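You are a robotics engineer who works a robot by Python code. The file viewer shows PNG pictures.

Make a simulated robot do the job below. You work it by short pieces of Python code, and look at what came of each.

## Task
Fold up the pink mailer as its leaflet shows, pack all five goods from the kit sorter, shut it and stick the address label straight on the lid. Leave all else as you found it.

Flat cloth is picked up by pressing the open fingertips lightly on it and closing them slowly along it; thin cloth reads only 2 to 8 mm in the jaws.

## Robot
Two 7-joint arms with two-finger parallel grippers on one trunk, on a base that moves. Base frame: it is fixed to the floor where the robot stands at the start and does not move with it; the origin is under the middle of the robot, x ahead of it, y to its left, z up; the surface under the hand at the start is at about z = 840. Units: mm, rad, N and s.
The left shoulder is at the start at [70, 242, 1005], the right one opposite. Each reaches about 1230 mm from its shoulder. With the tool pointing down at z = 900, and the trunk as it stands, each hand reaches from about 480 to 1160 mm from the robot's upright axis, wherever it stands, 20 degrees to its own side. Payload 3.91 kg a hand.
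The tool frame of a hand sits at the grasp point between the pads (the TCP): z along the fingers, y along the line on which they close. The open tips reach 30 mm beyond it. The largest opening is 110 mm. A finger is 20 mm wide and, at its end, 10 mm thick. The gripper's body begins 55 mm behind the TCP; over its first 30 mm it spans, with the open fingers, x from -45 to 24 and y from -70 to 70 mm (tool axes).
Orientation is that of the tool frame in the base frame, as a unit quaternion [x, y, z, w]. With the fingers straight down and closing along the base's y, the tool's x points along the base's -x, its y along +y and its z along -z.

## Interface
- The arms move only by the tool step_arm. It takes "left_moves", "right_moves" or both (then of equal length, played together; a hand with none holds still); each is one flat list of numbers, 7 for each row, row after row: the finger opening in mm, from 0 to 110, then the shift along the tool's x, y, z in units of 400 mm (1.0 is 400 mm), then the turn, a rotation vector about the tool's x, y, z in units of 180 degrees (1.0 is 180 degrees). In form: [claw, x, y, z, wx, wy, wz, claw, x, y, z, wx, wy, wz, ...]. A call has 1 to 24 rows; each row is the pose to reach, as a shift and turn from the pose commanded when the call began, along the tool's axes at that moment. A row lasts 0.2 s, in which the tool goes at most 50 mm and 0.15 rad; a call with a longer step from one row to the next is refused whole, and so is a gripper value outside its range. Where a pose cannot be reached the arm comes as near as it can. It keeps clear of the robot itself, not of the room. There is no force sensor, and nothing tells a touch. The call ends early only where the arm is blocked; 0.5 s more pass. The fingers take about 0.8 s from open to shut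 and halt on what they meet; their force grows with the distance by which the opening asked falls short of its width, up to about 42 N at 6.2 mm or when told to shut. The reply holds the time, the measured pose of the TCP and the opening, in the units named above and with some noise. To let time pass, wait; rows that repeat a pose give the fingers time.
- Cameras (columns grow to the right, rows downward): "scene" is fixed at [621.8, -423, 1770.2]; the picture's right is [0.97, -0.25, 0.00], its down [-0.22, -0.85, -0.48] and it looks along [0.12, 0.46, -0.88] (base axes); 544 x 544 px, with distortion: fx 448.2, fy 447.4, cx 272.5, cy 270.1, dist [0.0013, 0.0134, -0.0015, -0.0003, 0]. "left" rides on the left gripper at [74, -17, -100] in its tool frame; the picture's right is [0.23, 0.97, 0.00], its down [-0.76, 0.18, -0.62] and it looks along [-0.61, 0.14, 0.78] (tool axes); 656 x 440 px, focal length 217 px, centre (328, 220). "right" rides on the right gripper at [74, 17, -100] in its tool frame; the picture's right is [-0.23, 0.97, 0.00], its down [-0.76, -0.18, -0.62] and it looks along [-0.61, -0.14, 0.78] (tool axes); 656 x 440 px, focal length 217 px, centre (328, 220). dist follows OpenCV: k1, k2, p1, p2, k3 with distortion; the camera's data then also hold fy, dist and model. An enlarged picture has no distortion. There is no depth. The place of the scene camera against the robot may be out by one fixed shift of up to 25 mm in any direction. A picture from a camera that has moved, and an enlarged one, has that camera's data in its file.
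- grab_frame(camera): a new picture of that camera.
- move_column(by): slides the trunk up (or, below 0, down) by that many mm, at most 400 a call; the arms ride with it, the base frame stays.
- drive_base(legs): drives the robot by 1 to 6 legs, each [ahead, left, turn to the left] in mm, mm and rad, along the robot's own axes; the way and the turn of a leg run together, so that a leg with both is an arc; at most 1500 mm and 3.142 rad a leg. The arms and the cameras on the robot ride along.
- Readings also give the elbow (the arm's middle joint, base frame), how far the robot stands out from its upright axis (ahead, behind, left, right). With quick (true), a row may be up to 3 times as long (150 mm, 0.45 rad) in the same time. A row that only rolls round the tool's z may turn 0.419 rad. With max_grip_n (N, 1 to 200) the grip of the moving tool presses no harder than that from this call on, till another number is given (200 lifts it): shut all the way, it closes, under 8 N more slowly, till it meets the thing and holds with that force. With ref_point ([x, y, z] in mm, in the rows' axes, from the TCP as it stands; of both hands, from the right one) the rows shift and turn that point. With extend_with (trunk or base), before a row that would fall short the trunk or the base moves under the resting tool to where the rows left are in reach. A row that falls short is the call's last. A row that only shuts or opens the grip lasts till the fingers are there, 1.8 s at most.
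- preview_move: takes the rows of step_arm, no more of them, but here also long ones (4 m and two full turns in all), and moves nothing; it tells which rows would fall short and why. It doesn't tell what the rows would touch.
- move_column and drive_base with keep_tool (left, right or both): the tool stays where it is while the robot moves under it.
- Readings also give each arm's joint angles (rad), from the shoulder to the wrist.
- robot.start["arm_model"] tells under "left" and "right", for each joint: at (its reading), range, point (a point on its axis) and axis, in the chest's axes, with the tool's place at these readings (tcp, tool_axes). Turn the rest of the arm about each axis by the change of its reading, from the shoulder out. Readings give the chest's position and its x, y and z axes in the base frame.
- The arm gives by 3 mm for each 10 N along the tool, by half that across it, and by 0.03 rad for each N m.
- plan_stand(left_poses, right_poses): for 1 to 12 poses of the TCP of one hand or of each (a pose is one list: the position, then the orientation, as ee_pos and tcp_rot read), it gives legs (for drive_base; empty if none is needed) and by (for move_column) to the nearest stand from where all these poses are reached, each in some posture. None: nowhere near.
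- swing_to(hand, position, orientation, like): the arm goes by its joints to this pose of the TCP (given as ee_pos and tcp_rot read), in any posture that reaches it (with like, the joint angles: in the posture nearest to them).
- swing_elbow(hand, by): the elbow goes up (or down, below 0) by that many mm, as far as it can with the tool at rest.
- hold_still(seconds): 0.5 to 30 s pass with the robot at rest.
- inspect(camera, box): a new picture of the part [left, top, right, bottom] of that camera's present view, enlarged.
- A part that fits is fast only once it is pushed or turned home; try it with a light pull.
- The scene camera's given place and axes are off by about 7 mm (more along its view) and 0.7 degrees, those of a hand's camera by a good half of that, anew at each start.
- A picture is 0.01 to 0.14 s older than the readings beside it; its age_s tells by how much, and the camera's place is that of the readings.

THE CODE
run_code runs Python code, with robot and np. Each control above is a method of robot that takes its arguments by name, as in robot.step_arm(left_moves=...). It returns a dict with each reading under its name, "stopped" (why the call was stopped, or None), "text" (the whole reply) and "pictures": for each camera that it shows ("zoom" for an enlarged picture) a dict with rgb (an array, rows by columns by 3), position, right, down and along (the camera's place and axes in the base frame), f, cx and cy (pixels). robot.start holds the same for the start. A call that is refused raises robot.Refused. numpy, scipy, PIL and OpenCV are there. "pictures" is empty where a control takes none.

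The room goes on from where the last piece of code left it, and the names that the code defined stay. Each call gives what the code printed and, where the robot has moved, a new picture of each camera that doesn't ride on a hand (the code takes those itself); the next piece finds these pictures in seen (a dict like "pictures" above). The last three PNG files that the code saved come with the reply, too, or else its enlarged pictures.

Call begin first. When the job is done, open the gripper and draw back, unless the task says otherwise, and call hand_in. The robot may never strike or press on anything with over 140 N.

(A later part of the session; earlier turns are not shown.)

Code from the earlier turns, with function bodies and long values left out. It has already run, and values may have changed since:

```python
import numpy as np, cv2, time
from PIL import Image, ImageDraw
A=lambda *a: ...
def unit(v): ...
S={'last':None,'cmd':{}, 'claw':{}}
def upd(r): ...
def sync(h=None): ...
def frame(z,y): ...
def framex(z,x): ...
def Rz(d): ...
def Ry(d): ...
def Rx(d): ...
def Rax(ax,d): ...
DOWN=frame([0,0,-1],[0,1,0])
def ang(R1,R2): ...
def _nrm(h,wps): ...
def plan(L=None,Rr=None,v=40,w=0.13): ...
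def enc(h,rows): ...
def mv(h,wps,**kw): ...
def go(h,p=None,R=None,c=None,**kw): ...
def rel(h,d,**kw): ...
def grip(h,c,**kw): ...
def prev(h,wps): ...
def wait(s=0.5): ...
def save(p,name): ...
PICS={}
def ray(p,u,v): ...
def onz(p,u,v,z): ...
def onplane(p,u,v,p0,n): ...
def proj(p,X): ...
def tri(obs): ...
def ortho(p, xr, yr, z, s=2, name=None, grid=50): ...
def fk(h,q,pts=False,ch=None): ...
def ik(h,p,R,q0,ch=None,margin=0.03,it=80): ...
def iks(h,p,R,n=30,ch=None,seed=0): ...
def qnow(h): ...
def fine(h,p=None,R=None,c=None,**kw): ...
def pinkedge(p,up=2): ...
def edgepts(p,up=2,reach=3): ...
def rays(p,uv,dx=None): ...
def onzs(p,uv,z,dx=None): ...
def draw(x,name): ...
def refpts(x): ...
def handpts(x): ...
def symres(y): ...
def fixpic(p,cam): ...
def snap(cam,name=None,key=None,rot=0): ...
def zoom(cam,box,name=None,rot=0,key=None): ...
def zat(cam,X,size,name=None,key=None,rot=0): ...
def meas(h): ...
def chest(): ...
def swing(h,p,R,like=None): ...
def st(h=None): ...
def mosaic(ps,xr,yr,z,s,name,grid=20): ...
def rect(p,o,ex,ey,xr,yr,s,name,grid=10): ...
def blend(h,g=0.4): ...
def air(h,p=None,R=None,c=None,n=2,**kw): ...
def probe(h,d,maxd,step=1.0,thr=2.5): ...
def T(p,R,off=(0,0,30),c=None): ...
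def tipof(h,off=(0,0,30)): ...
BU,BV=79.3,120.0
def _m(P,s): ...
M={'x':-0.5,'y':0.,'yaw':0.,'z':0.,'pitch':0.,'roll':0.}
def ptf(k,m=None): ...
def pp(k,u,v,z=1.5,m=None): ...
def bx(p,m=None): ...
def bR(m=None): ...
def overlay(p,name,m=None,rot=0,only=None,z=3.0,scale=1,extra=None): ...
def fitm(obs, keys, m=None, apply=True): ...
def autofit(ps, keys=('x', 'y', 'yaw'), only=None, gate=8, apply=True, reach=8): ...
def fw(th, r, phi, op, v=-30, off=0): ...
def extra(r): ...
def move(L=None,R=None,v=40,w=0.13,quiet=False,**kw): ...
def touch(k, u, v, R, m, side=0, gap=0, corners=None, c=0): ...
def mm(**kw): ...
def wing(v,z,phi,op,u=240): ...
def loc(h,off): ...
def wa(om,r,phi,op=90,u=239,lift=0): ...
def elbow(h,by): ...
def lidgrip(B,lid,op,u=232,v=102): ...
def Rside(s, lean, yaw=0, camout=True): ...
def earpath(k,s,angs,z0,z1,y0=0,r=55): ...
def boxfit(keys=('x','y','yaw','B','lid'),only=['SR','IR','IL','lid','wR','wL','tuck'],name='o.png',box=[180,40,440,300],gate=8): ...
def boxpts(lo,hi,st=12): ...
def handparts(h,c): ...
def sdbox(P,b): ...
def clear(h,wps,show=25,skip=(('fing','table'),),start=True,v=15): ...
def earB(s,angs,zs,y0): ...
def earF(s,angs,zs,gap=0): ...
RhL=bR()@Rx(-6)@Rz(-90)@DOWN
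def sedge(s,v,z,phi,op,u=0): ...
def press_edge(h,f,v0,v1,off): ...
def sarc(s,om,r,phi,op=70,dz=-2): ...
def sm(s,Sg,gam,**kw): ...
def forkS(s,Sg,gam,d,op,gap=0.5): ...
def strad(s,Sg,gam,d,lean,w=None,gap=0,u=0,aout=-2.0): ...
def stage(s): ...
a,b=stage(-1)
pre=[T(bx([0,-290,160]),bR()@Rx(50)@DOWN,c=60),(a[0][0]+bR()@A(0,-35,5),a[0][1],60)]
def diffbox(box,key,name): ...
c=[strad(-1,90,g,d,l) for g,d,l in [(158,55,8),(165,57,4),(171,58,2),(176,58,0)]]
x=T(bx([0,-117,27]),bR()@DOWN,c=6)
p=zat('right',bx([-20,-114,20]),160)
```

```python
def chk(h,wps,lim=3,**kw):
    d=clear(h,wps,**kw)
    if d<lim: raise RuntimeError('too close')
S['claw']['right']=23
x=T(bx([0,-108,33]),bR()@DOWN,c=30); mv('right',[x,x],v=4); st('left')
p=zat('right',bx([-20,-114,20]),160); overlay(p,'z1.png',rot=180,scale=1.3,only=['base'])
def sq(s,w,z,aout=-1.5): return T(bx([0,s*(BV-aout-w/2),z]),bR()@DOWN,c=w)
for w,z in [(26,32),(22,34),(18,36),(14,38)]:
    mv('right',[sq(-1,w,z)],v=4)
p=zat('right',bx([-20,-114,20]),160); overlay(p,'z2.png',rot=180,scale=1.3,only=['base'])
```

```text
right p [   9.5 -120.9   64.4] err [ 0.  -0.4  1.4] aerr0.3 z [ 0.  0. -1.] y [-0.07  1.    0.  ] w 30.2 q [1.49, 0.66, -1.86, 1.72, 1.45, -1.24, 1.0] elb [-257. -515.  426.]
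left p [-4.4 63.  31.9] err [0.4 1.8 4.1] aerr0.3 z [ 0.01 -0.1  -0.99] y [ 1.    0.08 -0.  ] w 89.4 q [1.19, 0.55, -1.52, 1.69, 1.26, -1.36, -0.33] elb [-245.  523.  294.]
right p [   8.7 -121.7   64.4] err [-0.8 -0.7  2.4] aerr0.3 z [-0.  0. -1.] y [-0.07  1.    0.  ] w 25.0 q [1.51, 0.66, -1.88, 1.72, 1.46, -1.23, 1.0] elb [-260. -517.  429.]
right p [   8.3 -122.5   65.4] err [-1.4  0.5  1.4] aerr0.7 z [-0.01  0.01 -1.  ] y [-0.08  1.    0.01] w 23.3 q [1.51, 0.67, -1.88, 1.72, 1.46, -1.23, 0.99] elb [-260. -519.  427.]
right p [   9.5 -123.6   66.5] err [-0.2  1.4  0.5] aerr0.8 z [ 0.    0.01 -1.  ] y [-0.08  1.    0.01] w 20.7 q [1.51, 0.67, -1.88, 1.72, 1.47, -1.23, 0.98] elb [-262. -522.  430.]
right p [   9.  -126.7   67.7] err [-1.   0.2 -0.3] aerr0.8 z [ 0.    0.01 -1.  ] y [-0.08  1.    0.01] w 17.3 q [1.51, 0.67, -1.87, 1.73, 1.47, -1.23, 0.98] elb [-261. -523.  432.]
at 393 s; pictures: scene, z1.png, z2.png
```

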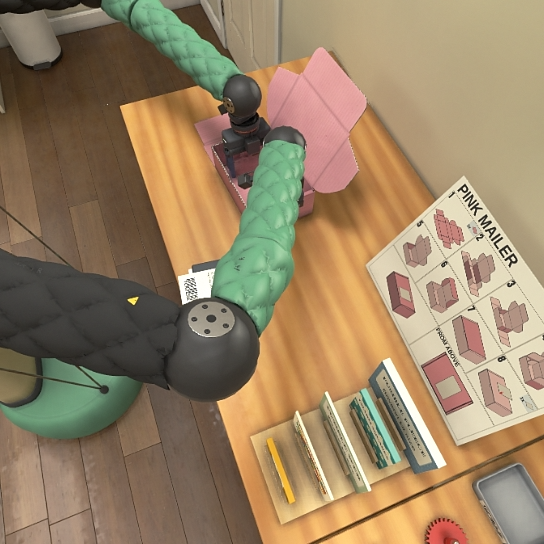

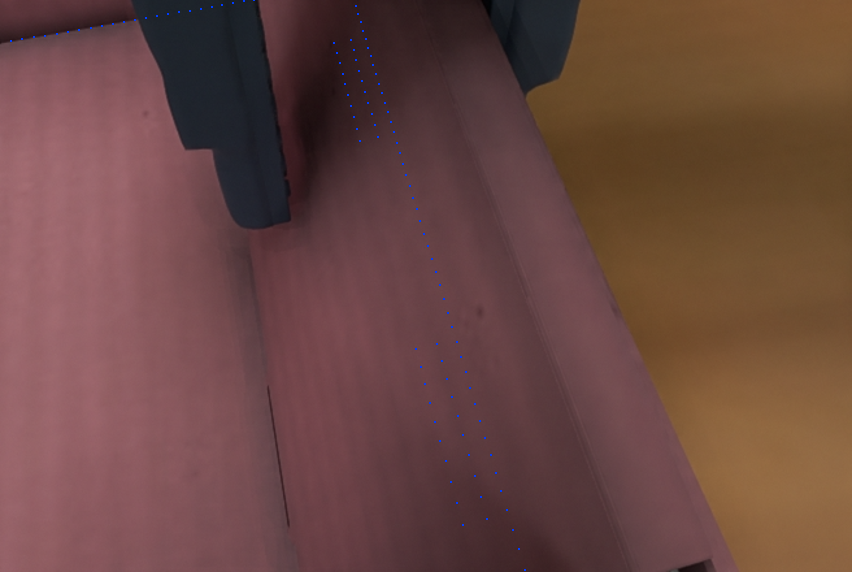

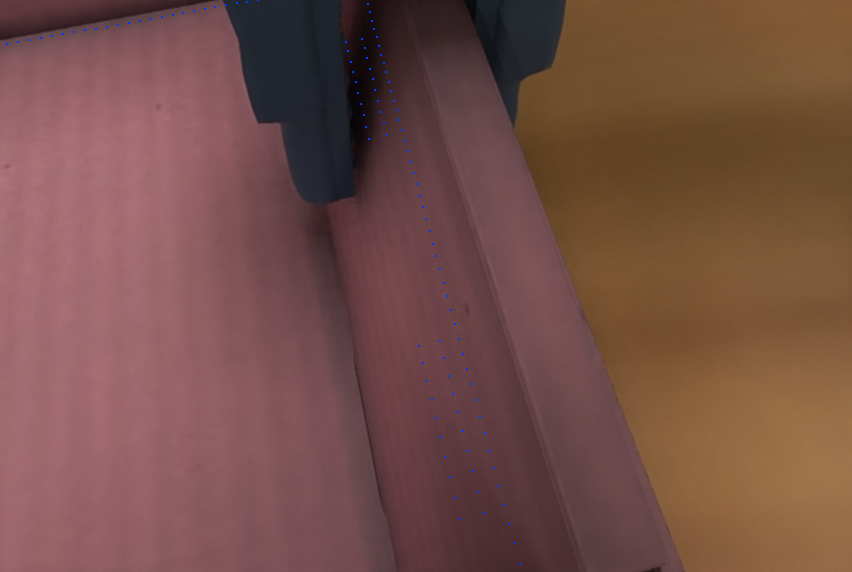

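```python
for w,z in [(11,39.5),(8,41),(6,41.5),(4,41.5)]:
    mv('right',[sq(-1,w,z,aout=-1.5+max(0,(10-w)/2))],v=4)
p=zat('right',bx([-20,-114,20]),160); overlay(p,'z2.png',rot=180,scale=1.3,only=['base'])
```

```text
right p [   9.5 -130.2   69.8] err [-0.5 -1.8  0.3] aerr0.2 z [ 0. -0. -1.] y [-0.08  1.   -0.  ] w 8.6 q [1.52, 0.67, -1.88, 1.73, 1.46, -1.24, 0.99] elb [-261. -524.  433.]
right p [   9.4 -129.8   70.2] err [-0.7 -0.8 -0.8] aerr0.4 z [ 0.   -0.01 -1.  ] y [-0.08  1.   -0.01] w 9.4 q [1.52, 0.67, -1.88, 1.73, 1.46, -1.24, 0.99] elb [-260. -523.  433.]
right p [   9.9 -130.5   71. ] err [-0.2 -1.5 -0.5] aerr0.3 z [-0. -0. -1.] y [-0.08  1.   -0.  ] w 9.0 q [1.52, 0.67, -1.88, 1.73, 1.46, -1.24, 0.99] elb [-260. -520.  436.]
right p [   9.9 -130.4   71.4] err [-0.2 -1.4 -0.1] aerr0.4 z [-0.   -0.01 -1.  ] y [-0.08  1.   -0.01] w 8.7 q [1.52, 0.67, -1.88, 1.73, 1.46, -1.24, 0.99] elb [-259. -520.  433.]
at 396 s; pictures: scene, z2.png
```

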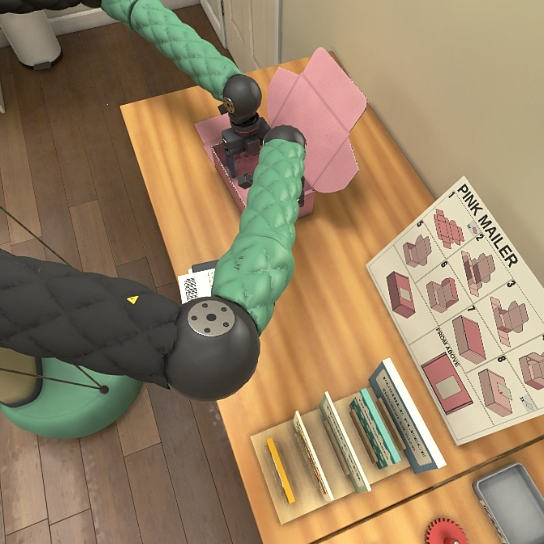

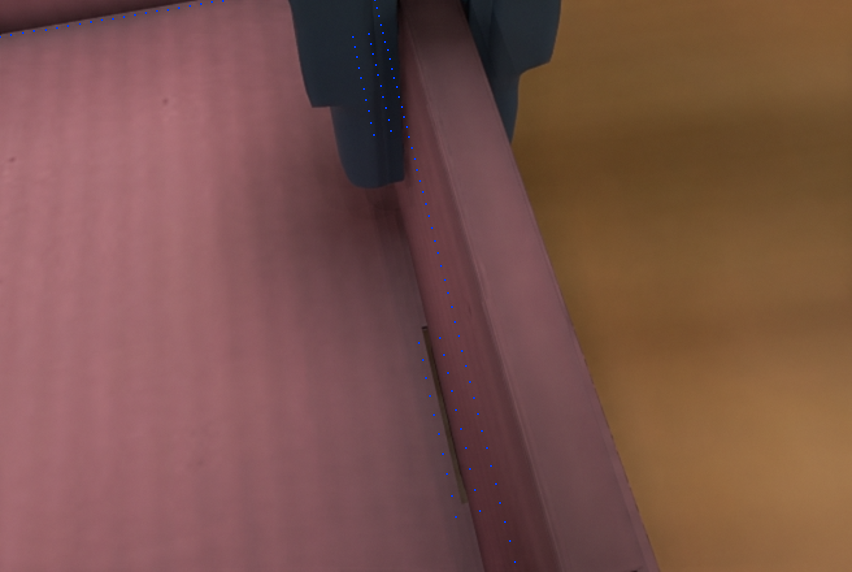

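```python
rel('right',[0,-1,-4],v=2)
grip('right',11); rel('right',[0,0,1]); grip('right',16); grip('right',40); wait(1)
p=zat('right',bx([-20,-114,20]),160); overlay(p,'z2.png',rot=180,scale=1.3,only=['base'])
mv('right',[T(bx([0,-110,100]),bR()@DOWN),T(bx([0,-70,110]),bR()@Rx(-5)@DOWN,c=90)],v=15)
M.update(SR=90,spR=90,IR=90)
p=snap('right'); overlay(p,'z1.png',rot=180,scale=1.3,only=['base'])
p=zat('right',bx([0,-114,10]),110,'z3.png',rot=180)
```

```text
right p [   9.5 -130.5   68.5] err [-0.6 -0.6  1. ] aerr0.2 z [ 0.  0. -1.] y [-0.08  1.    0.  ] w 8.6 q [1.51, 0.68, -1.88, 1.73, 1.46, -1.24, 0.99] elb [-261. -524.  432.]
right p [  10.5 -130.1   67. ] err [ 0.4 -0.2 -0.5] aerr0.2 z [-0.  0. -1.] y [-0.08  1.    0.  ] w 10.8 q [1.51, 0.67, -1.88, 1.72, 1.46, -1.24, 0.98] elb [-261. -524.  432.]
right p [  10.  -129.6   69.7] err [-0.1  0.4  1.2] aerr0.2 z [ 0.  0. -1.] y [-0.08  1.    0.  ] w 10.7 q [1.51, 0.68, -1.87, 1.72, 1.46, -1.24, 0.98] elb [-265. -525.  432.]
right p [  10.  -129.7   69.3] err [-0.1  0.3  0.8] aerr0.2 z [-0.  0. -1.] y [-0.08  1.    0.  ] w 15.6 q [1.51, 0.68, -1.87, 1.72, 1.46, -1.24, 0.98] elb [-265. -525.  432.]
right p [  10.  -129.8   69.9] err [-0.1  0.2  1.4] aerr0.2 z [-0.  0. -1.] y [-0.08  1.    0.  ] w 39.4 q [1.51, 0.68, -1.87, 1.72, 1.46, -1.24, 0.98] elb [-265. -525.  432.]
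right p [  6.5 -79.4 139.6] err [ 0.2  0.6 -0.3] aerr0.2 z [ 0.01 -0.08 -1.  ] y [-0.08  0.99 -0.08] w 90.1 q [1.59, 0.6, -1.86, 1.76, 1.49, -1.37, 1.08] elb [-238. -490.  472.]
at 403 s; pictures: scene, z2.png, z1.png, z3.png
```

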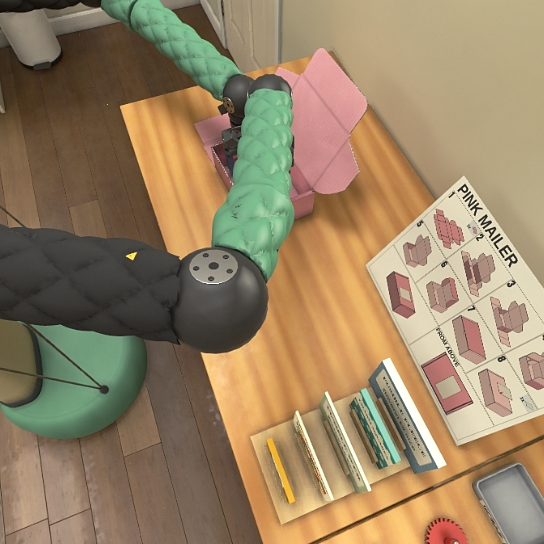

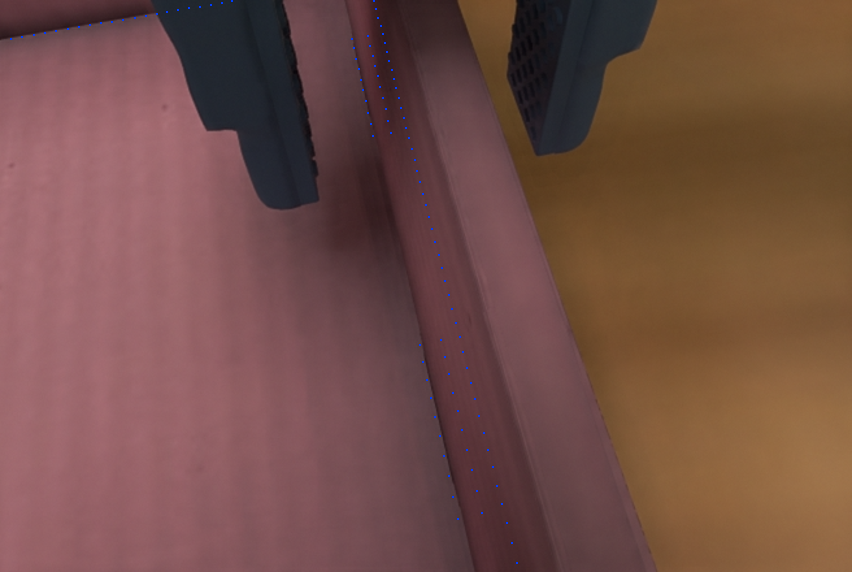

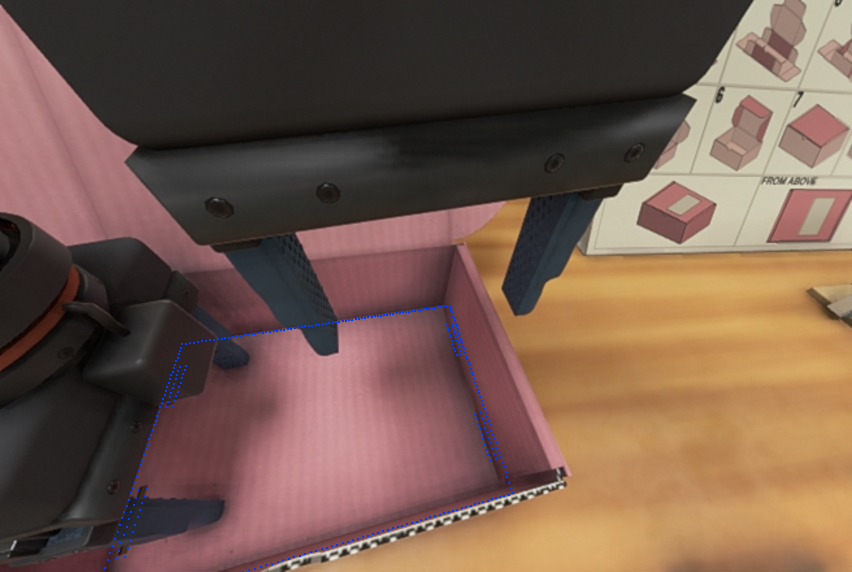

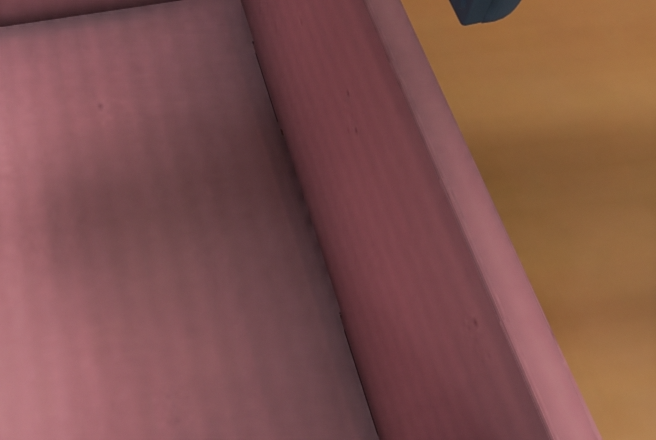

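```python
mv('left',[T(bx([0,72,30]),RhL),T(bx([0,75,120]),RhL),T(bx([0,200,140]),bR()@Rz(-45)@DOWN,c=70),sedge(1,298,100,3,70)],v=25,w=0.15)
RhR=bR()@Rx(6)@Rz(90)@DOWN
mv('right',[T(bx([0,-70,110]),RhR,c=90)],w=0.15)
air('right',*T(bx([0,-70,20]),RhR)[:2])
mv('right',[T(bx([0,-70,-2]),RhR)],v=5)
boxfit(only=['IL','SL','lid','wR','wL','tuck'])
air('left',*sedge(1,298,10,3,70)[:2])
mv('left',[sedge(1,296,-1.5,3,70)],v=4); print(loc('left',(0,35,30)))
for v in [292,289,286.5]:
    mv('left',[sedge(1,v,-1.5,3,70)],v=3,quiet=True); print(v,loc('left',(0,35,30)),S['last']['left_gripper_width'])
p=snap('left'); overlay(p,'z1.png',rot=180,scale=1.3)
```

```text
left p [-19.6 251.9 130.7] err [-0.2  0.9 -1.1] aerr0.3 z [-0.   -0.05 -1.  ] y [-0.08  1.   -0.05] w 69.9 q [1.2, 0.86, -1.36, 1.87, 1.34, -1.52, 1.07] elb [-331.  658.  341.]
right p [  6.9 -85.1 140.3] err [0.2 0.6 0.5] aerr0.3 z [-0.01  0.1  -1.  ] y [-1.   -0.08  0.  ] w 90.1 q [1.58, 0.66, -1.83, 1.77, 1.57, -1.23, -0.56] elb [-258. -516.  464.]
right p [  6.7 -85.7  50.2] err [-0.1  0.1  0.4] aerr0.2 z [-0.01  0.11 -0.99] y [-1.   -0.07 -0.  ] w 90.1 q [1.46, 0.64, -1.86, 1.71, 1.48, -1.14, -0.58] elb [-251. -505.  416.]
right p [  6.4 -85.1  33.1] err [-0.3  0.6  5.3] aerr0.2 z [-0.01  0.11 -0.99] y [-1.   -0.07 -0.  ] w 90.1 q [1.46, 0.63, -1.88, 1.69, 1.48, -1.12, -0.58] elb [-256. -502.  410.]
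{'x': 1.1, 'y': -12.0, 'yaw': 4.7, 'B': 89.0, 'lid': -30.4} 262 0.35
left p [-20.4 253.2  42.9] err [-0.   1.4  1.1] aerr0.3 z [ 0.   -0.06 -1.  ] y [-0.08  0.99 -0.06] w 69.9 q [1.1, 0.84, -1.4, 1.8, 1.25, -1.42, 1.05] elb [-342.  653.  300.]
left p [-20.7 250.6  32.1] err [-0.5  0.9  1.8] aerr0.4 z [ 0.   -0.05 -1.  ] y [-0.09  0.99 -0.05] w 69.5 q [1.1, 0.83, -1.41, 1.79, 1.24, -1.4, 1.05] elb [-335.  647.  298.]
[ -0.7 296.8   0.3]
292 [  0.  295.1  -0.1] 70.0
289 [  0.3 291.8  -0.4] 70.1
286.5 [  0.  289.5  -1.2] 70.4
at 418 s; pictures: scene, o.png, z1.png
```

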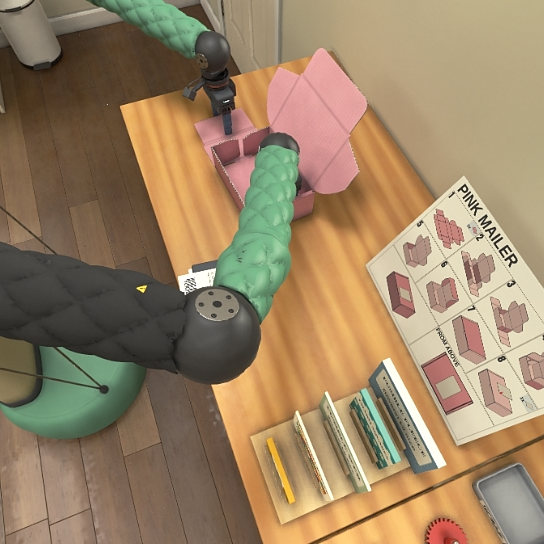

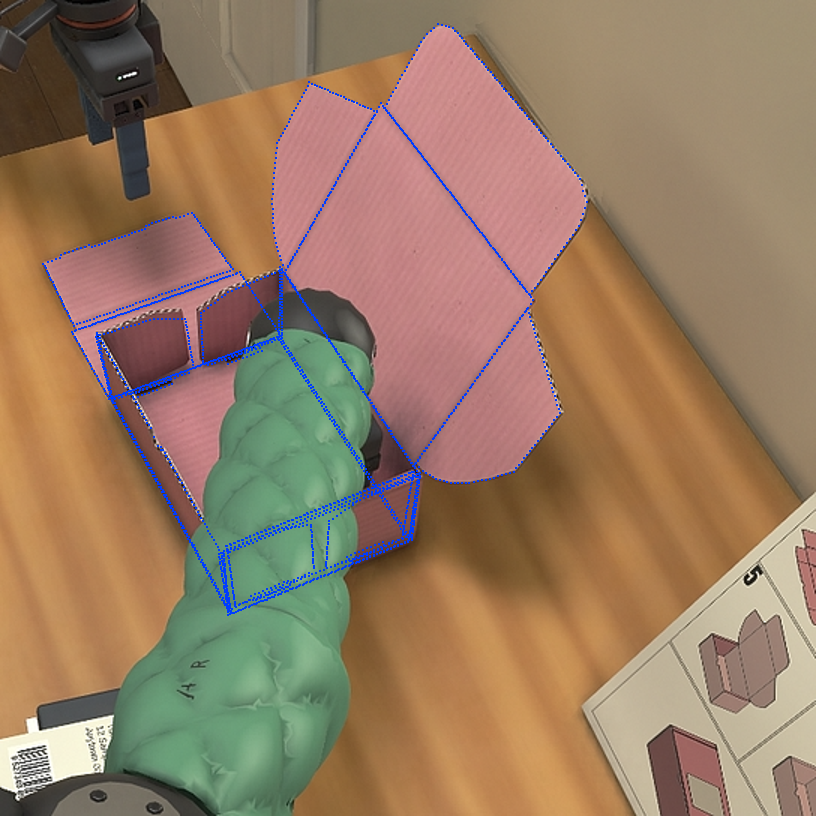

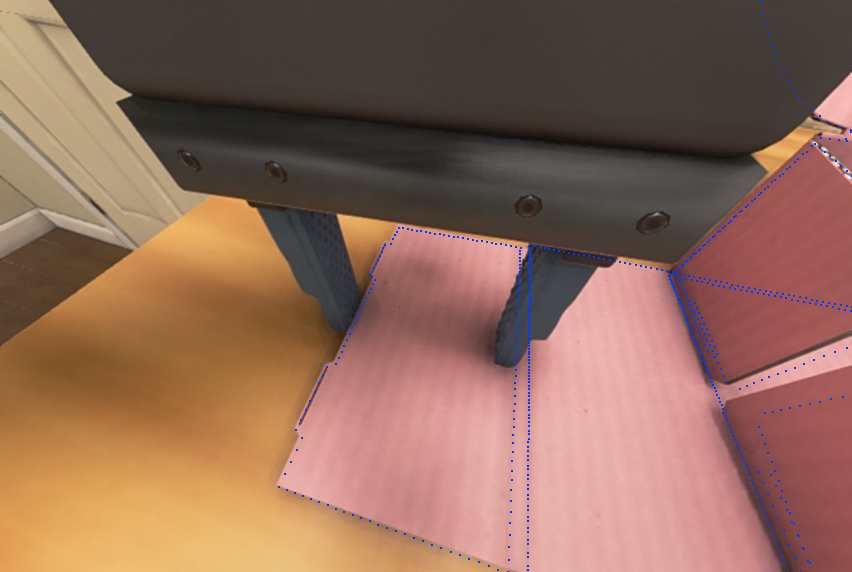

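```python
mv('left',[sedge(1,284.5,-1.5,3,70)],v=3,quiet=True); print(loc('left',(0,35,30)),S['last']['left_gripper_width'])
r0=77.5
mv('left',[sarc(1,5,r0,3),sarc(1,11,r0,3)],v=8); print(loc('left',(0,35,30)))
p=snap('left'); overlay(p,'z1.png',rot=180,scale=1.3)
```

```text
[  0.5 289.8   0.6] 70.8
left p [-19.4 240.7  44.6] err [-0.2  3.8 -1.5] aerr0.5 z [ 0.   -0.05 -1.  ] y [-0.09  0.99 -0.05] w 70.7 q [1.11, 0.82, -1.4, 1.8, 1.24, -1.43, 1.07] elb [-331.  642.  301.]
[ -0.3 287.   13. ]
at 420 s; pictures: scene, z1.png
```

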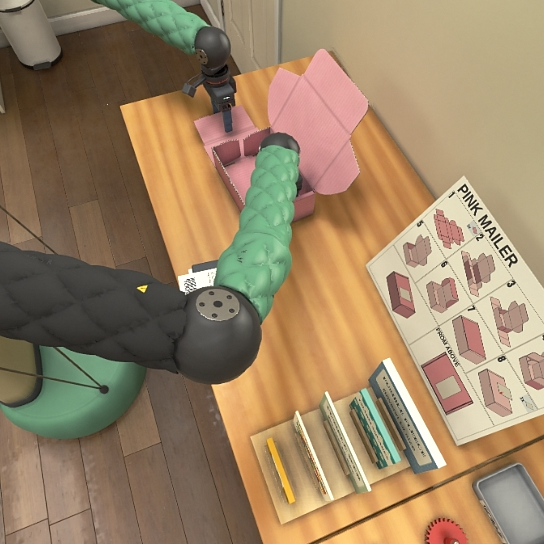

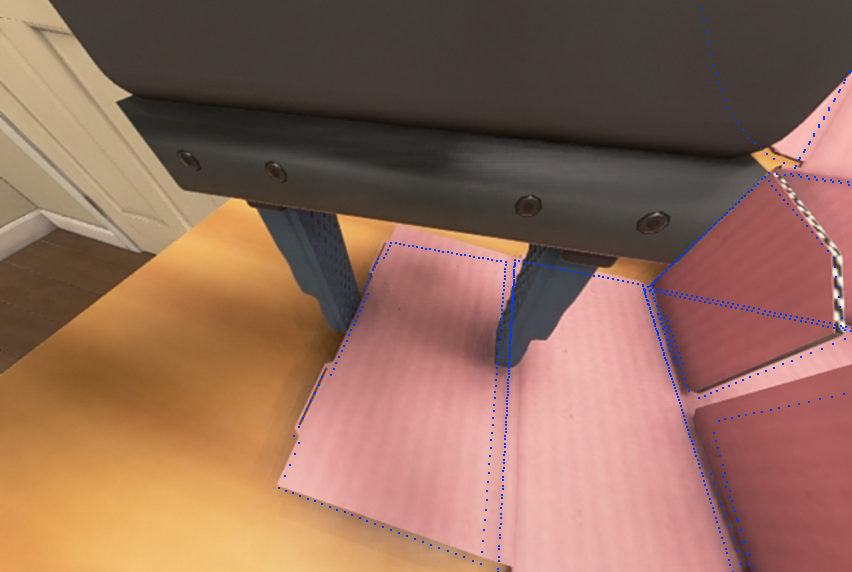

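```python
M.update(eFL=88,eBL=90)
P=[sarc(1,16,78.5,8),sarc(1,22,79,18),sarc(1,28,79,30),sarc(1,33,78,42),sarc(1,36,76,50),forkS(1,0,38,55,60),forkS(1,8,36,52,30),forkS(1,20,30,50,10)]
P2=[forkS(1,a,np.interp(a,[20,60,88],[30,15,8]),50,8) for a in [30,40,50,60,70,80,86]]
chk('left',P+P2)
mv('left',P,v=8,w=0.08)
mv('left',P2,v=10,w=0.08)
M.update(SL=86,spL=4,IL=4)
p=snap('left'); overlay(p,'z1.png',rot=180,scale=1.3)
mv('left',[forkS(1,75,8,50,10),forkS(1,62,8,50,14),forkS(1,52,6,50,40,gap=15),forkS(1,52,6,100,40,gap=15)],v=12,w=0.1)
M.update(SL=50,spL=4,IL=4)
boxfit(only=['IL','SL','lid','wR','wL','tuck'],keys=('x','y','yaw','B','lid','SL','IL'))
p=snap('left'); overlay(p,'z2.png',rot=180,scale=1.3)
```

```text
clear {} of 31
left p [-19.7 240.6  95.8] err [-0.3  0.5 -1.1] aerr0.4 z [ 0.06 -0.64 -0.76] y [-0.07  0.76 -0.64] w 9.6 q [0.93, 0.96, -1.17, 1.82, 1.69, -1.0, 0.74] elb [-408.  701.  284.]
left p [ -8.4 105.9 168.9] err [ 0.1  0.7 -2. ] aerr0.3 z [-0.    0.08 -1.  ] y [-0.09  0.99  0.08] w 9.6 q [1.32, 0.59, -1.44, 1.79, 1.33, -1.67, 1.28] elb [-238.  545.  362.]
left p [-18.5 230.  183.6] err [-0.   1.7 -1.1] aerr0.3 z [ 0.05 -0.52 -0.85] y [-0.07  0.85 -0.53] w 39.9 q [1.09, 0.95, -1.18, 1.89, 1.62, -1.18, 0.92] elb [-380.  692.  324.]
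{'x': 4.5, 'y': -14.4, 'yaw': 4.8, 'B': 90.7, 'lid': -32.2, 'SL': 40.5, 'IL': 9.3} 300 0.33
at 433 s; pictures: scene, z1.png, o.png, z2.png
```

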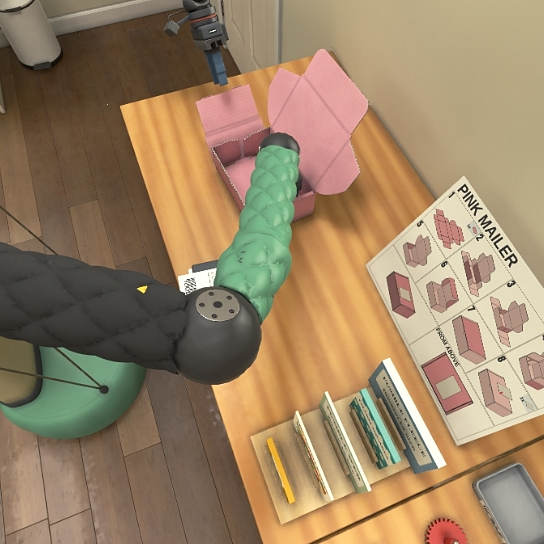

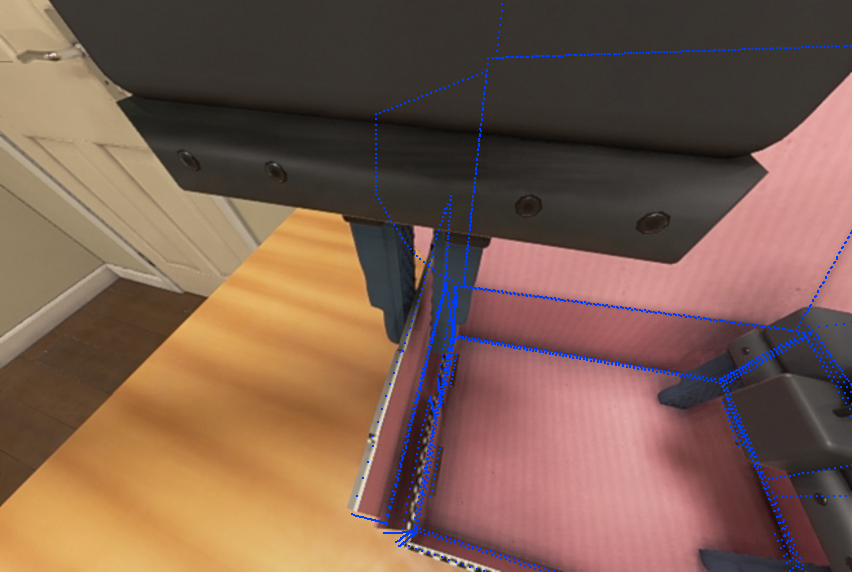

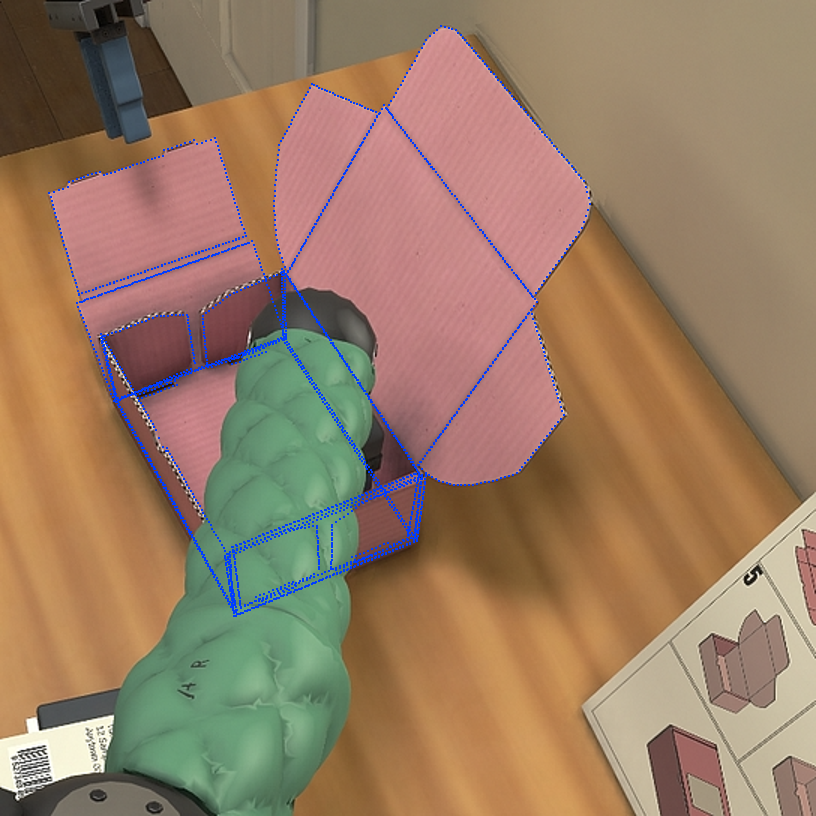

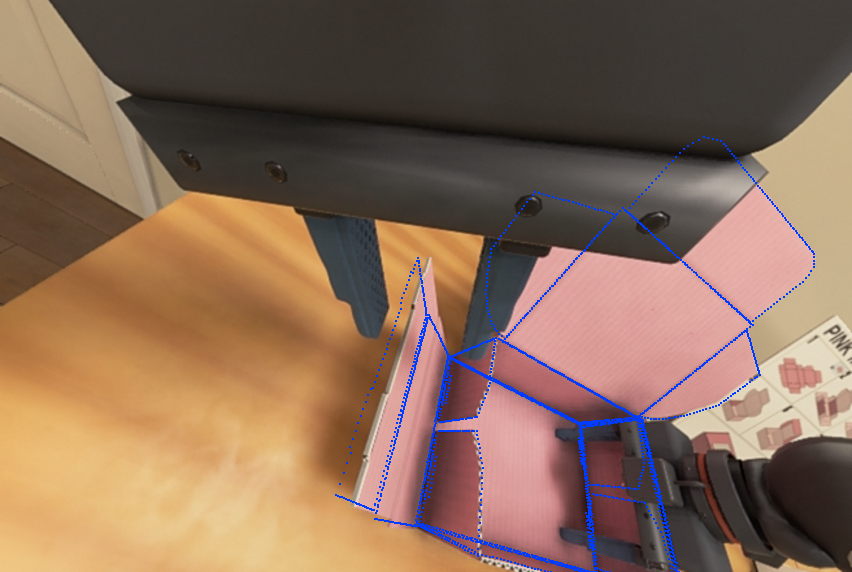

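```python
pl=zat('left',bx([0,150,50]),300); M.update(x=2,B=89,lid=-30.5,SL=46,IL=5)
autofit([PICS['a'],pl],keys=('x','y','yaw','B','lid','SL','IL','F'),only=['IL','SL','lid','wR','wL','tuck','F','SR'],gate=6)
overlay(pl,'z3.png',rot=180,scale=1.3)
a,b=stage(1)
pre=[T(bx([0,290,160]),bR()@Rx(-50)@DOWN,c=60),(a[0][0]+bR()@A(0,35,5),a[0][1],60)]
chk('left',pre+a+b)
mv('left',pre+a[:1],v=20); blend('left',0.5)
mv('left',a[1:]+b[:2],v=8,w=0.08)
M.update(SL=90,spL=45,IL=45)
p=snap('left'); overlay(p,'z1.png',rot=180,scale=1.3)
mv('left',b[2:]+[strad(1,90,158,53,5)],v=8,w=0.08)
M.update(SL=90,spL=79,IL=79)
p=zat('left',bx([-20,114,20]),200); overlay(p,'z2.png',rot=180,scale=1.3,only=['base'])
print(loc('left',(0,0,30)))
```

```text
{'x': 2.8, 'y': -15.1, 'yaw': 4.8, 'B': 89.4, 'lid': -30.8, 'SL': 47.1, 'IL': 2.4, 'F': 87.5} 387 0.38
clear {} of 41
left p [-19.4 246.4  76.3] err [-0.1  0.5  1. ] aerr0.2 z [ 0.08 -0.94 -0.34] y [-0.03  0.34 -0.94] w 59.7 q [0.66, 0.93, -0.93, 1.7, 2.24, -0.86, 0.18] elb [-464.  691.  208.]
left p [-6.7 99.8 93.3] err [ 0.1  0.7 -1.2] aerr0.3 z [ 0.05 -0.62 -0.79] y [-0.07  0.78 -0.62] w 66.1 q [1.1, 0.77, -1.37, 1.8, 1.56, -0.92, 0.98] elb [-316.  623.  291.]
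left p [-5.3 94.1 65.5] err [ 1.2 -0.5 -0.7] aerr0.3 z [ 0.   -0.09 -1.  ] y [-0.09  0.99 -0.09] w 29.1 q [1.28, 0.61, -1.58, 1.74, 1.32, -1.35, 1.25] elb [-246.  549.  337.]
[  1.1 106.8  35.6]
at 445 s; pictures: scene, z3.png, z1.png, z2.png
```

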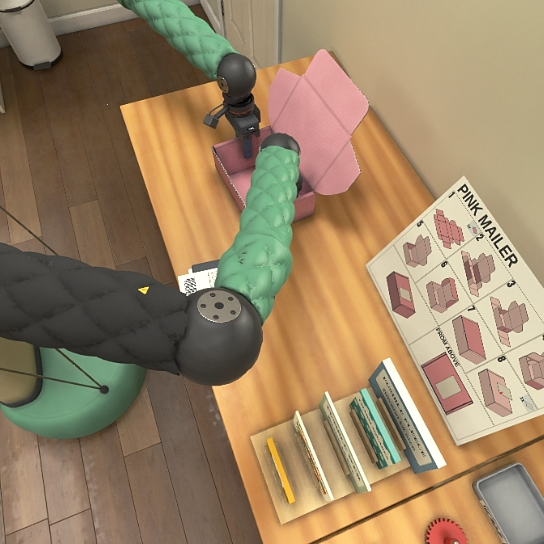

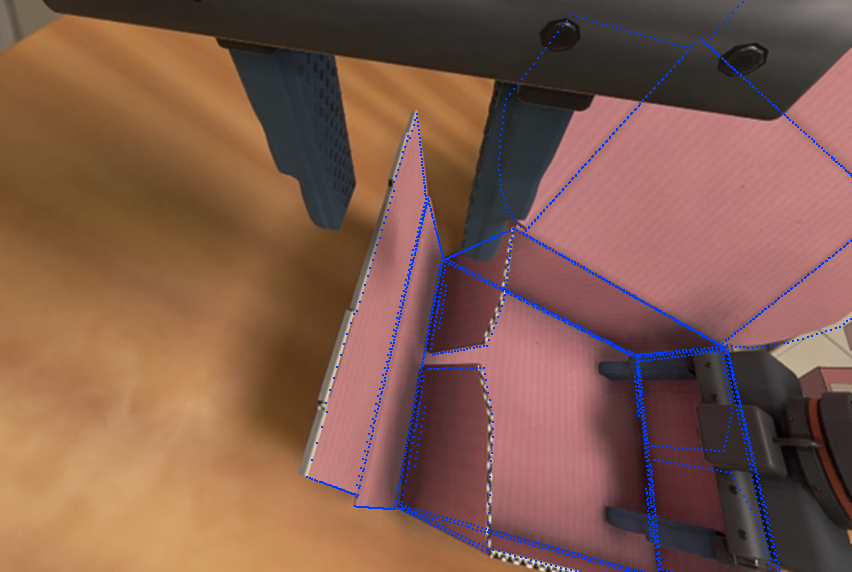

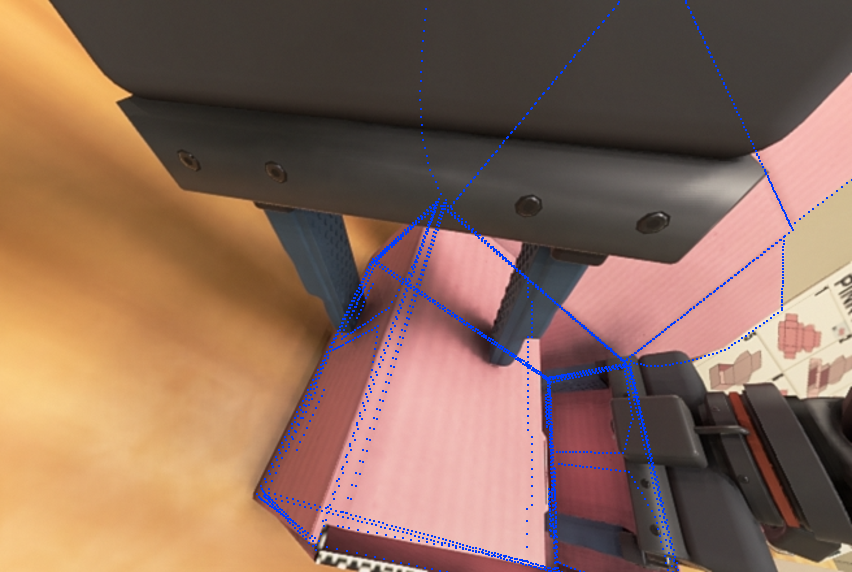

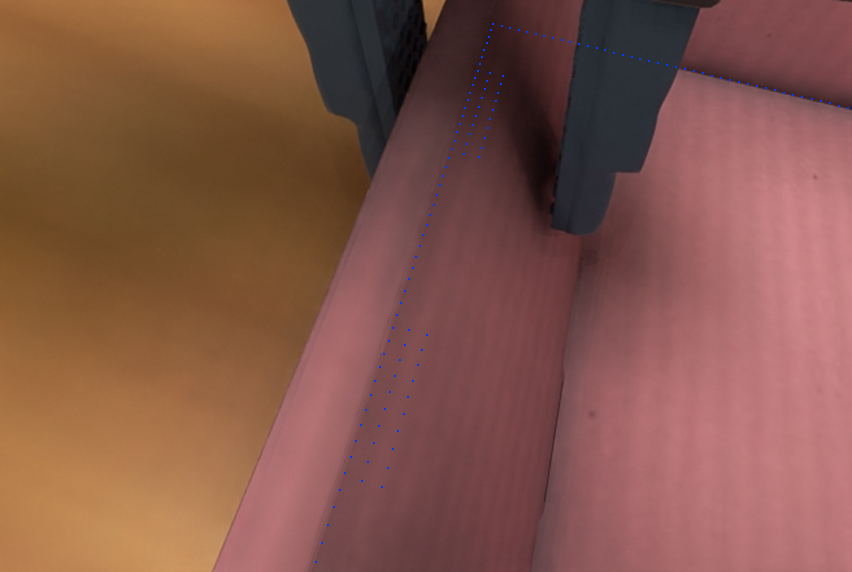

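```python
for w,z in [(26,35),(22,37),(18,39),(14,41),(11,42.5),(8,43.5),(6,44)]:
    mv('left',[sq(1,w,z,aout=-1.5+max(0,(10-w)/2))],v=4)
p=zat('left',bx([-20,114,20]),160); overlay(p,'z2.png',rot=180,scale=1.3,only=['base'])
```

```text
left p [-6.5 92.6 64.7] err [-0.1 -0.5 -0.3] aerr0.2 z [-0. -0. -1.] y [-0.09  1.   -0.  ] w 24.7 q [1.3, 0.58, -1.61, 1.72, 1.31, -1.42, 1.27] elb [-237.  533.  343.]
left p [-6.2 93.7 66. ] err [ 0.3 -1.4 -1. ] aerr0.7 z [-0.   -0.01 -1.  ] y [-0.09  1.   -0.01] w 23.4 q [1.3, 0.58, -1.6, 1.73, 1.31, -1.41, 1.27] elb [-238.  539.  343.]
left p [-5.8 94.5 68. ] err [ 0.9 -2.5 -1. ] aerr0.9 z [ 0.   -0.02 -1.  ] y [-0.09  1.   -0.02] w 20.4 q [1.3, 0.59, -1.6, 1.73, 1.31, -1.41, 1.27] elb [-238.  541.  342.]
left p [-6.9 96.2 69.7] err [ 0.  -2.9 -1.3] aerr0.9 z [ 0.   -0.02 -1.  ] y [-0.09  1.   -0.02] w 17.1 q [1.3, 0.59, -1.6, 1.74, 1.31, -1.42, 1.26] elb [-239.  543.  346.]
left p [ -6.8 100.6  71.6] err [ 0.2  0.1 -0.9] aerr0.1 z [-0.  0. -1.] y [-0.08  1.    0.  ] w 14.2 q [1.31, 0.59, -1.61, 1.74, 1.32, -1.42, 1.26] elb [-235.  544.  352.]
left p [ -6.5 100.5  71.4] err [ 0.5 -0.6 -2.1] aerr0.1 z [-0.  0. -1.] y [-0.08  1.    0.  ] w 8.5 q [1.31, 0.59, -1.61, 1.73, 1.32, -1.42, 1.26] elb [-235.  544.  352.]
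left p [ -6.4 100.8  72.9] err [ 0.6 -0.2 -1.1] aerr0.3 z [-0.  0. -1.] y [-0.09  1.    0.  ] w 8.5 q [1.31, 0.59, -1.61, 1.74, 1.32, -1.42, 1.27] elb [-238.  540.  352.]
at 450 s; pictures: scene, z2.png
```

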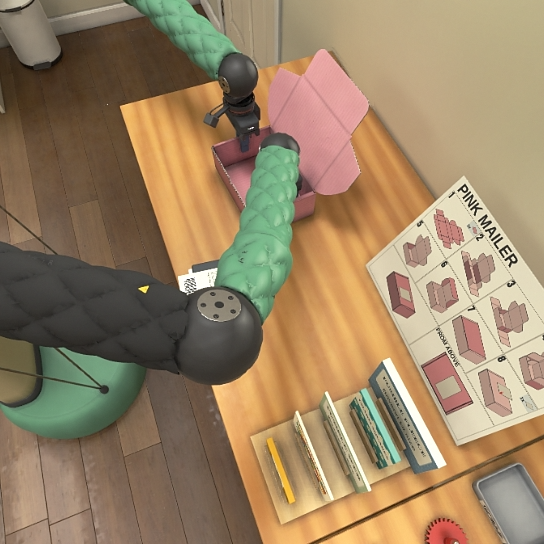

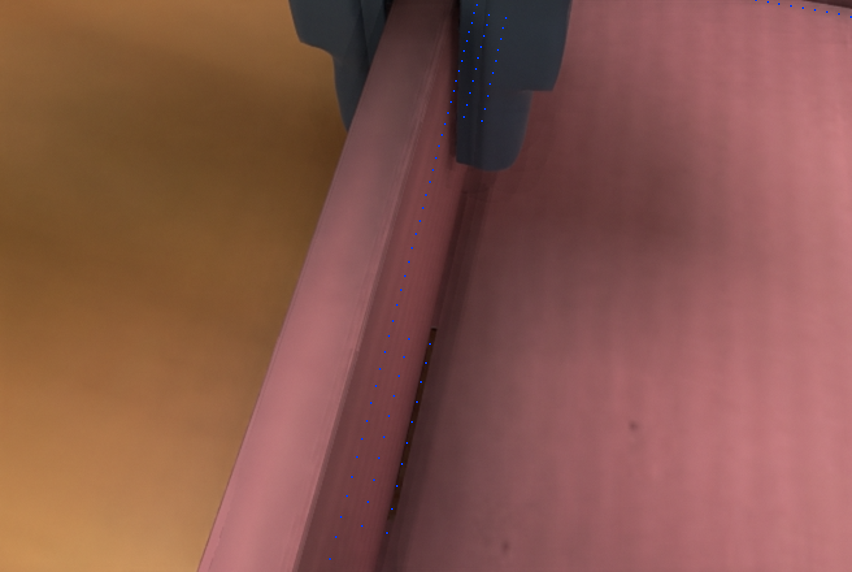

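```python
rel('left',[0,0,-5],v=2)
grip('left',11,quiet=True); grip('left',16,quiet=True); grip('left',40); wait(1)
mv('left',[T(bx([0,117,105]),bR()@DOWN)],v=15)
mv('right',[T(bx([0,-70,30]),RhR),T(bx([0,-75,110]),RhR)],v=15)
RpL=bR()@Rz(-90)@DOWN; RpR=bR()@Rz(90)@DOWN
move(L=[T(bx([0,115,105]),RpL,c=70)],R=[T(bx([0,-115,105]),RpR,c=70)],w=0.15)
air('left',*T(bx([0,113,93]),RpL)[:2]); air('right',*T(bx([0,-113,93]),RpR)[:2])
for h in ['left','right']:
    probe(h,[0,0,-1],16,1.5,4.0); print(loc(h,(0,0,30)))
    rel(h,[0,0,30],v=15,quiet=True)
M.update(SL=90,spL=90,IL=90)
move(L=[T(bx([-40,260,200]),RpL,c=110)],R=[T(bx([-60,-330,230]),Rz(45)@DOWN,c=110)],w=0.15)
p=boxfit(only=['SL','lid','wR','wL','tuck','F','SR'],keys=('x','y','yaw','B','lid','F'))
p=zoom('scene',[205,115,330,240],'z1.png')
```

```text
left p [ -6.2 101.1  70.5] err [0.9 0.1 1.5] aerr0.3 z [-0.  0. -1.] y [-0.09  1.    0.  ] w 8.5 q [1.31, 0.59, -1.61, 1.73, 1.32, -1.42, 1.26] elb [-238.  544.  352.]
left p [ -6.2 101.3  67.7] err [ 0.8  0.3 -1.3] aerr0.3 z [-0. -0. -1.] y [-0.09  1.   -0.  ] w 39.9 q [1.31, 0.59, -1.61, 1.73, 1.31, -1.42, 1.26] elb [-237.  541.  350.]
left p [ -7.1 102.6 134.3] err [-0.   1.1 -0.7] aerr0.3 z [-0. -0. -1.] y [-0.08  1.   -0.  ] w 39.9 q [1.38, 0.61, -1.58, 1.78, 1.38, -1.48, 1.28] elb [-233.  549.  380.]
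right p [  8.4 -95.3 140.8] err [-0.9 -2.3  1. ] aerr0.4 z [-0.01  0.11 -0.99] y [-1.   -0.07 -0.  ] w 90.1 q [1.58, 0.68, -1.83, 1.77, 1.58, -1.23, -0.58] elb [-264. -526.  461.]
left p [ -5.9  99.6 133.8] err [ 1.   0.  -1.2] aerr0.3 z [-0. -0. -1.] y [ 1.    0.09 -0.  ] w 70.0 q [1.43, 0.6, -1.64, 1.78, 1.42, -1.44, -0.28] elb [-232.  552.  398.]
right p [  12.6 -129.2  135. ] err [0.1 0.5 0. ] aerr0.6 z [-0.    0.01 -1.  ] y [-1.   -0.09  0.  ] w 70.2 q [1.6, 0.7, -1.86, 1.77, 1.53, -1.29, -0.6] elb [-270. -535.  471.]
left p [ -6.1  97.1 122. ] err [ 0.6 -0.5 -1. ] aerr0.3 z [-0.  0. -1.] y [ 1.    0.08 -0.  ] w 70.0 q [1.42, 0.6, -1.65, 1.78, 1.4, -1.43, -0.28] elb [-230.  544.  394.]
right p [  11.2 -127.3  123.1] err [-1.1  0.3  0.1] aerr0.3 z [ 0. -0. -1.] y [-1.   -0.08 -0.  ] w 70.2 q [1.59, 0.68, -1.87, 1.76, 1.52, -1.28, -0.58] elb [-266. -529.  466.]
[(-120.4, 1.1), (-119.1, 0.9), (-117.2, 1.3), (-117.8, -0.8), (-117.7, -2.2), (-117.5, -3.5), (-117.3, -4.8)]
left p [ -8.1  97.2 117.3] err [-1.4 -0.3  4.8] aerr0.3 z [ 0.  0. -1.] y [1.   0.08 0.  ] w 69.9 q [1.41, 0.6, -1.65, 1.77, 1.4, -1.43, -0.29] elb [-230.  546.  390.]
[ -1.4 112.8  87.3]
[(-122.6, -1.1), (-119.8, 0.2), (-119.2, -0.7), (-118.2, -1.2), (-117.2, -1.7), (-116.9, -2.9), (-116.8, -4.3)]
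right p [  12.8 -127.5  116.8] err [0.5 0.1 4.3] aerr0.3 z [ 0. -0. -1.] y [-1.   -0.08 -0.  ] w 70.1 q [1.59, 0.68, -1.88, 1.76, 1.52, -1.27, -0.58] elb [-263. -525.  463.]
[   0.6 -113.    86.8]
left p [-59.2 240.2 229.8] err [-0.2 -0.5 -0.2] aerr0.4 z [-0.  0. -1.] y [ 1.    0.08 -0.  ] w 109.8 q [1.53, 0.9, -1.6, 2.0, 1.52, -1.53, -0.37] elb [-324.  672.  450.]
right p [ -30.9 -348.   263.4] err [-1.8  1.   3.4] aerr0.1 z [-0.  0. -1.] y [-0.71  0.71  0.  ] w 110.0 q [1.78, 1.07, -1.84, 1.88, 1.63, -1.45, -0.01] elb [-422. -667.  514.]
{'x': 8.1, 'y': -14.9, 'yaw': 4.8, 'B': 93.5, 'lid': -35.1, 'F': 79.9} 250 0.43
at 477 s; pictures: scene, o.png, z1.png
```

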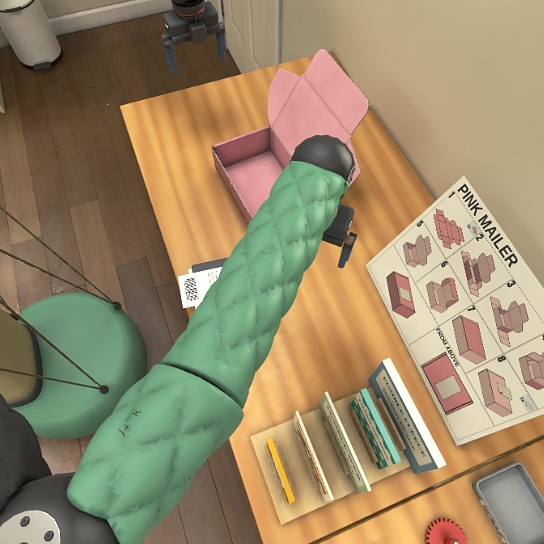

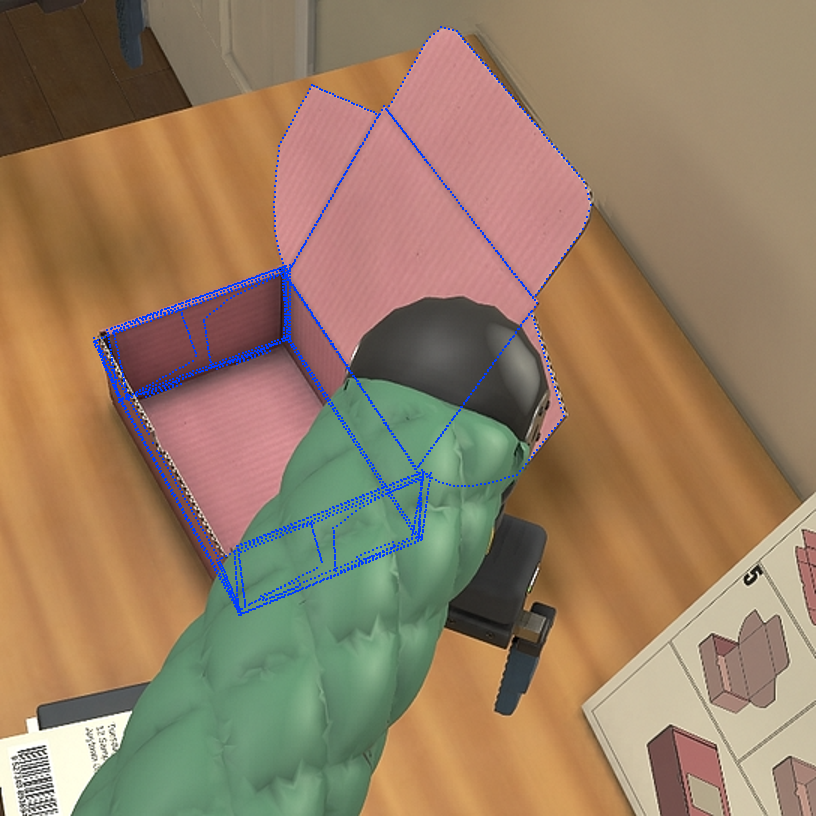

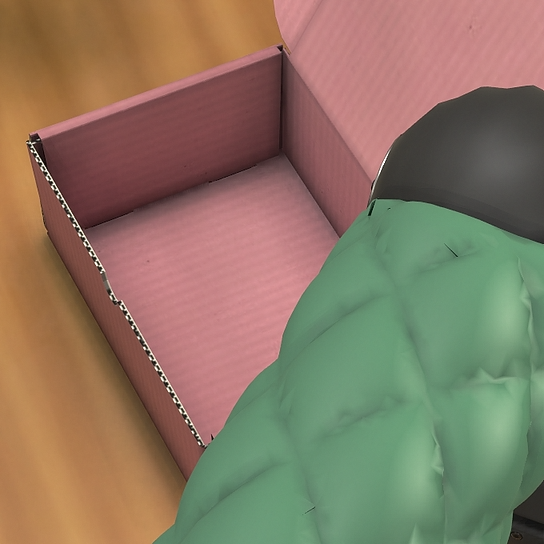

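```python
M.update(x=2.8,y=-15.0,yaw=4.8,B=89.4,lid=-30.8,F=87.5)
air('right',[-90,-420,230],Rx(-25)@Rz(-90)@DOWN,w=0.15)
print(meas('right')[1].round(2))
snap('right','r.png',rot=180)
p=zat('right',[-80,-640,60],230,'z1.png',key='g1',rot=180)
```

```text
right p [ -88.8 -420.9  230.7] err [ 1.2 -0.9  0.7] aerr0.2 z [-0.   -0.42 -0.91] y [ 1. -0.  0.] w 110.0 q [1.74, 1.14, -1.88, 2.02, 1.27, -1.72, 2.44] elb [-451. -687.  497.]
[[ 0.    1.   -0.  ]
 [ 0.91 -0.   -0.42]
 [-0.42  0.   -0.91]]
at 482 s; pictures: scene, r.png, z1.png
```

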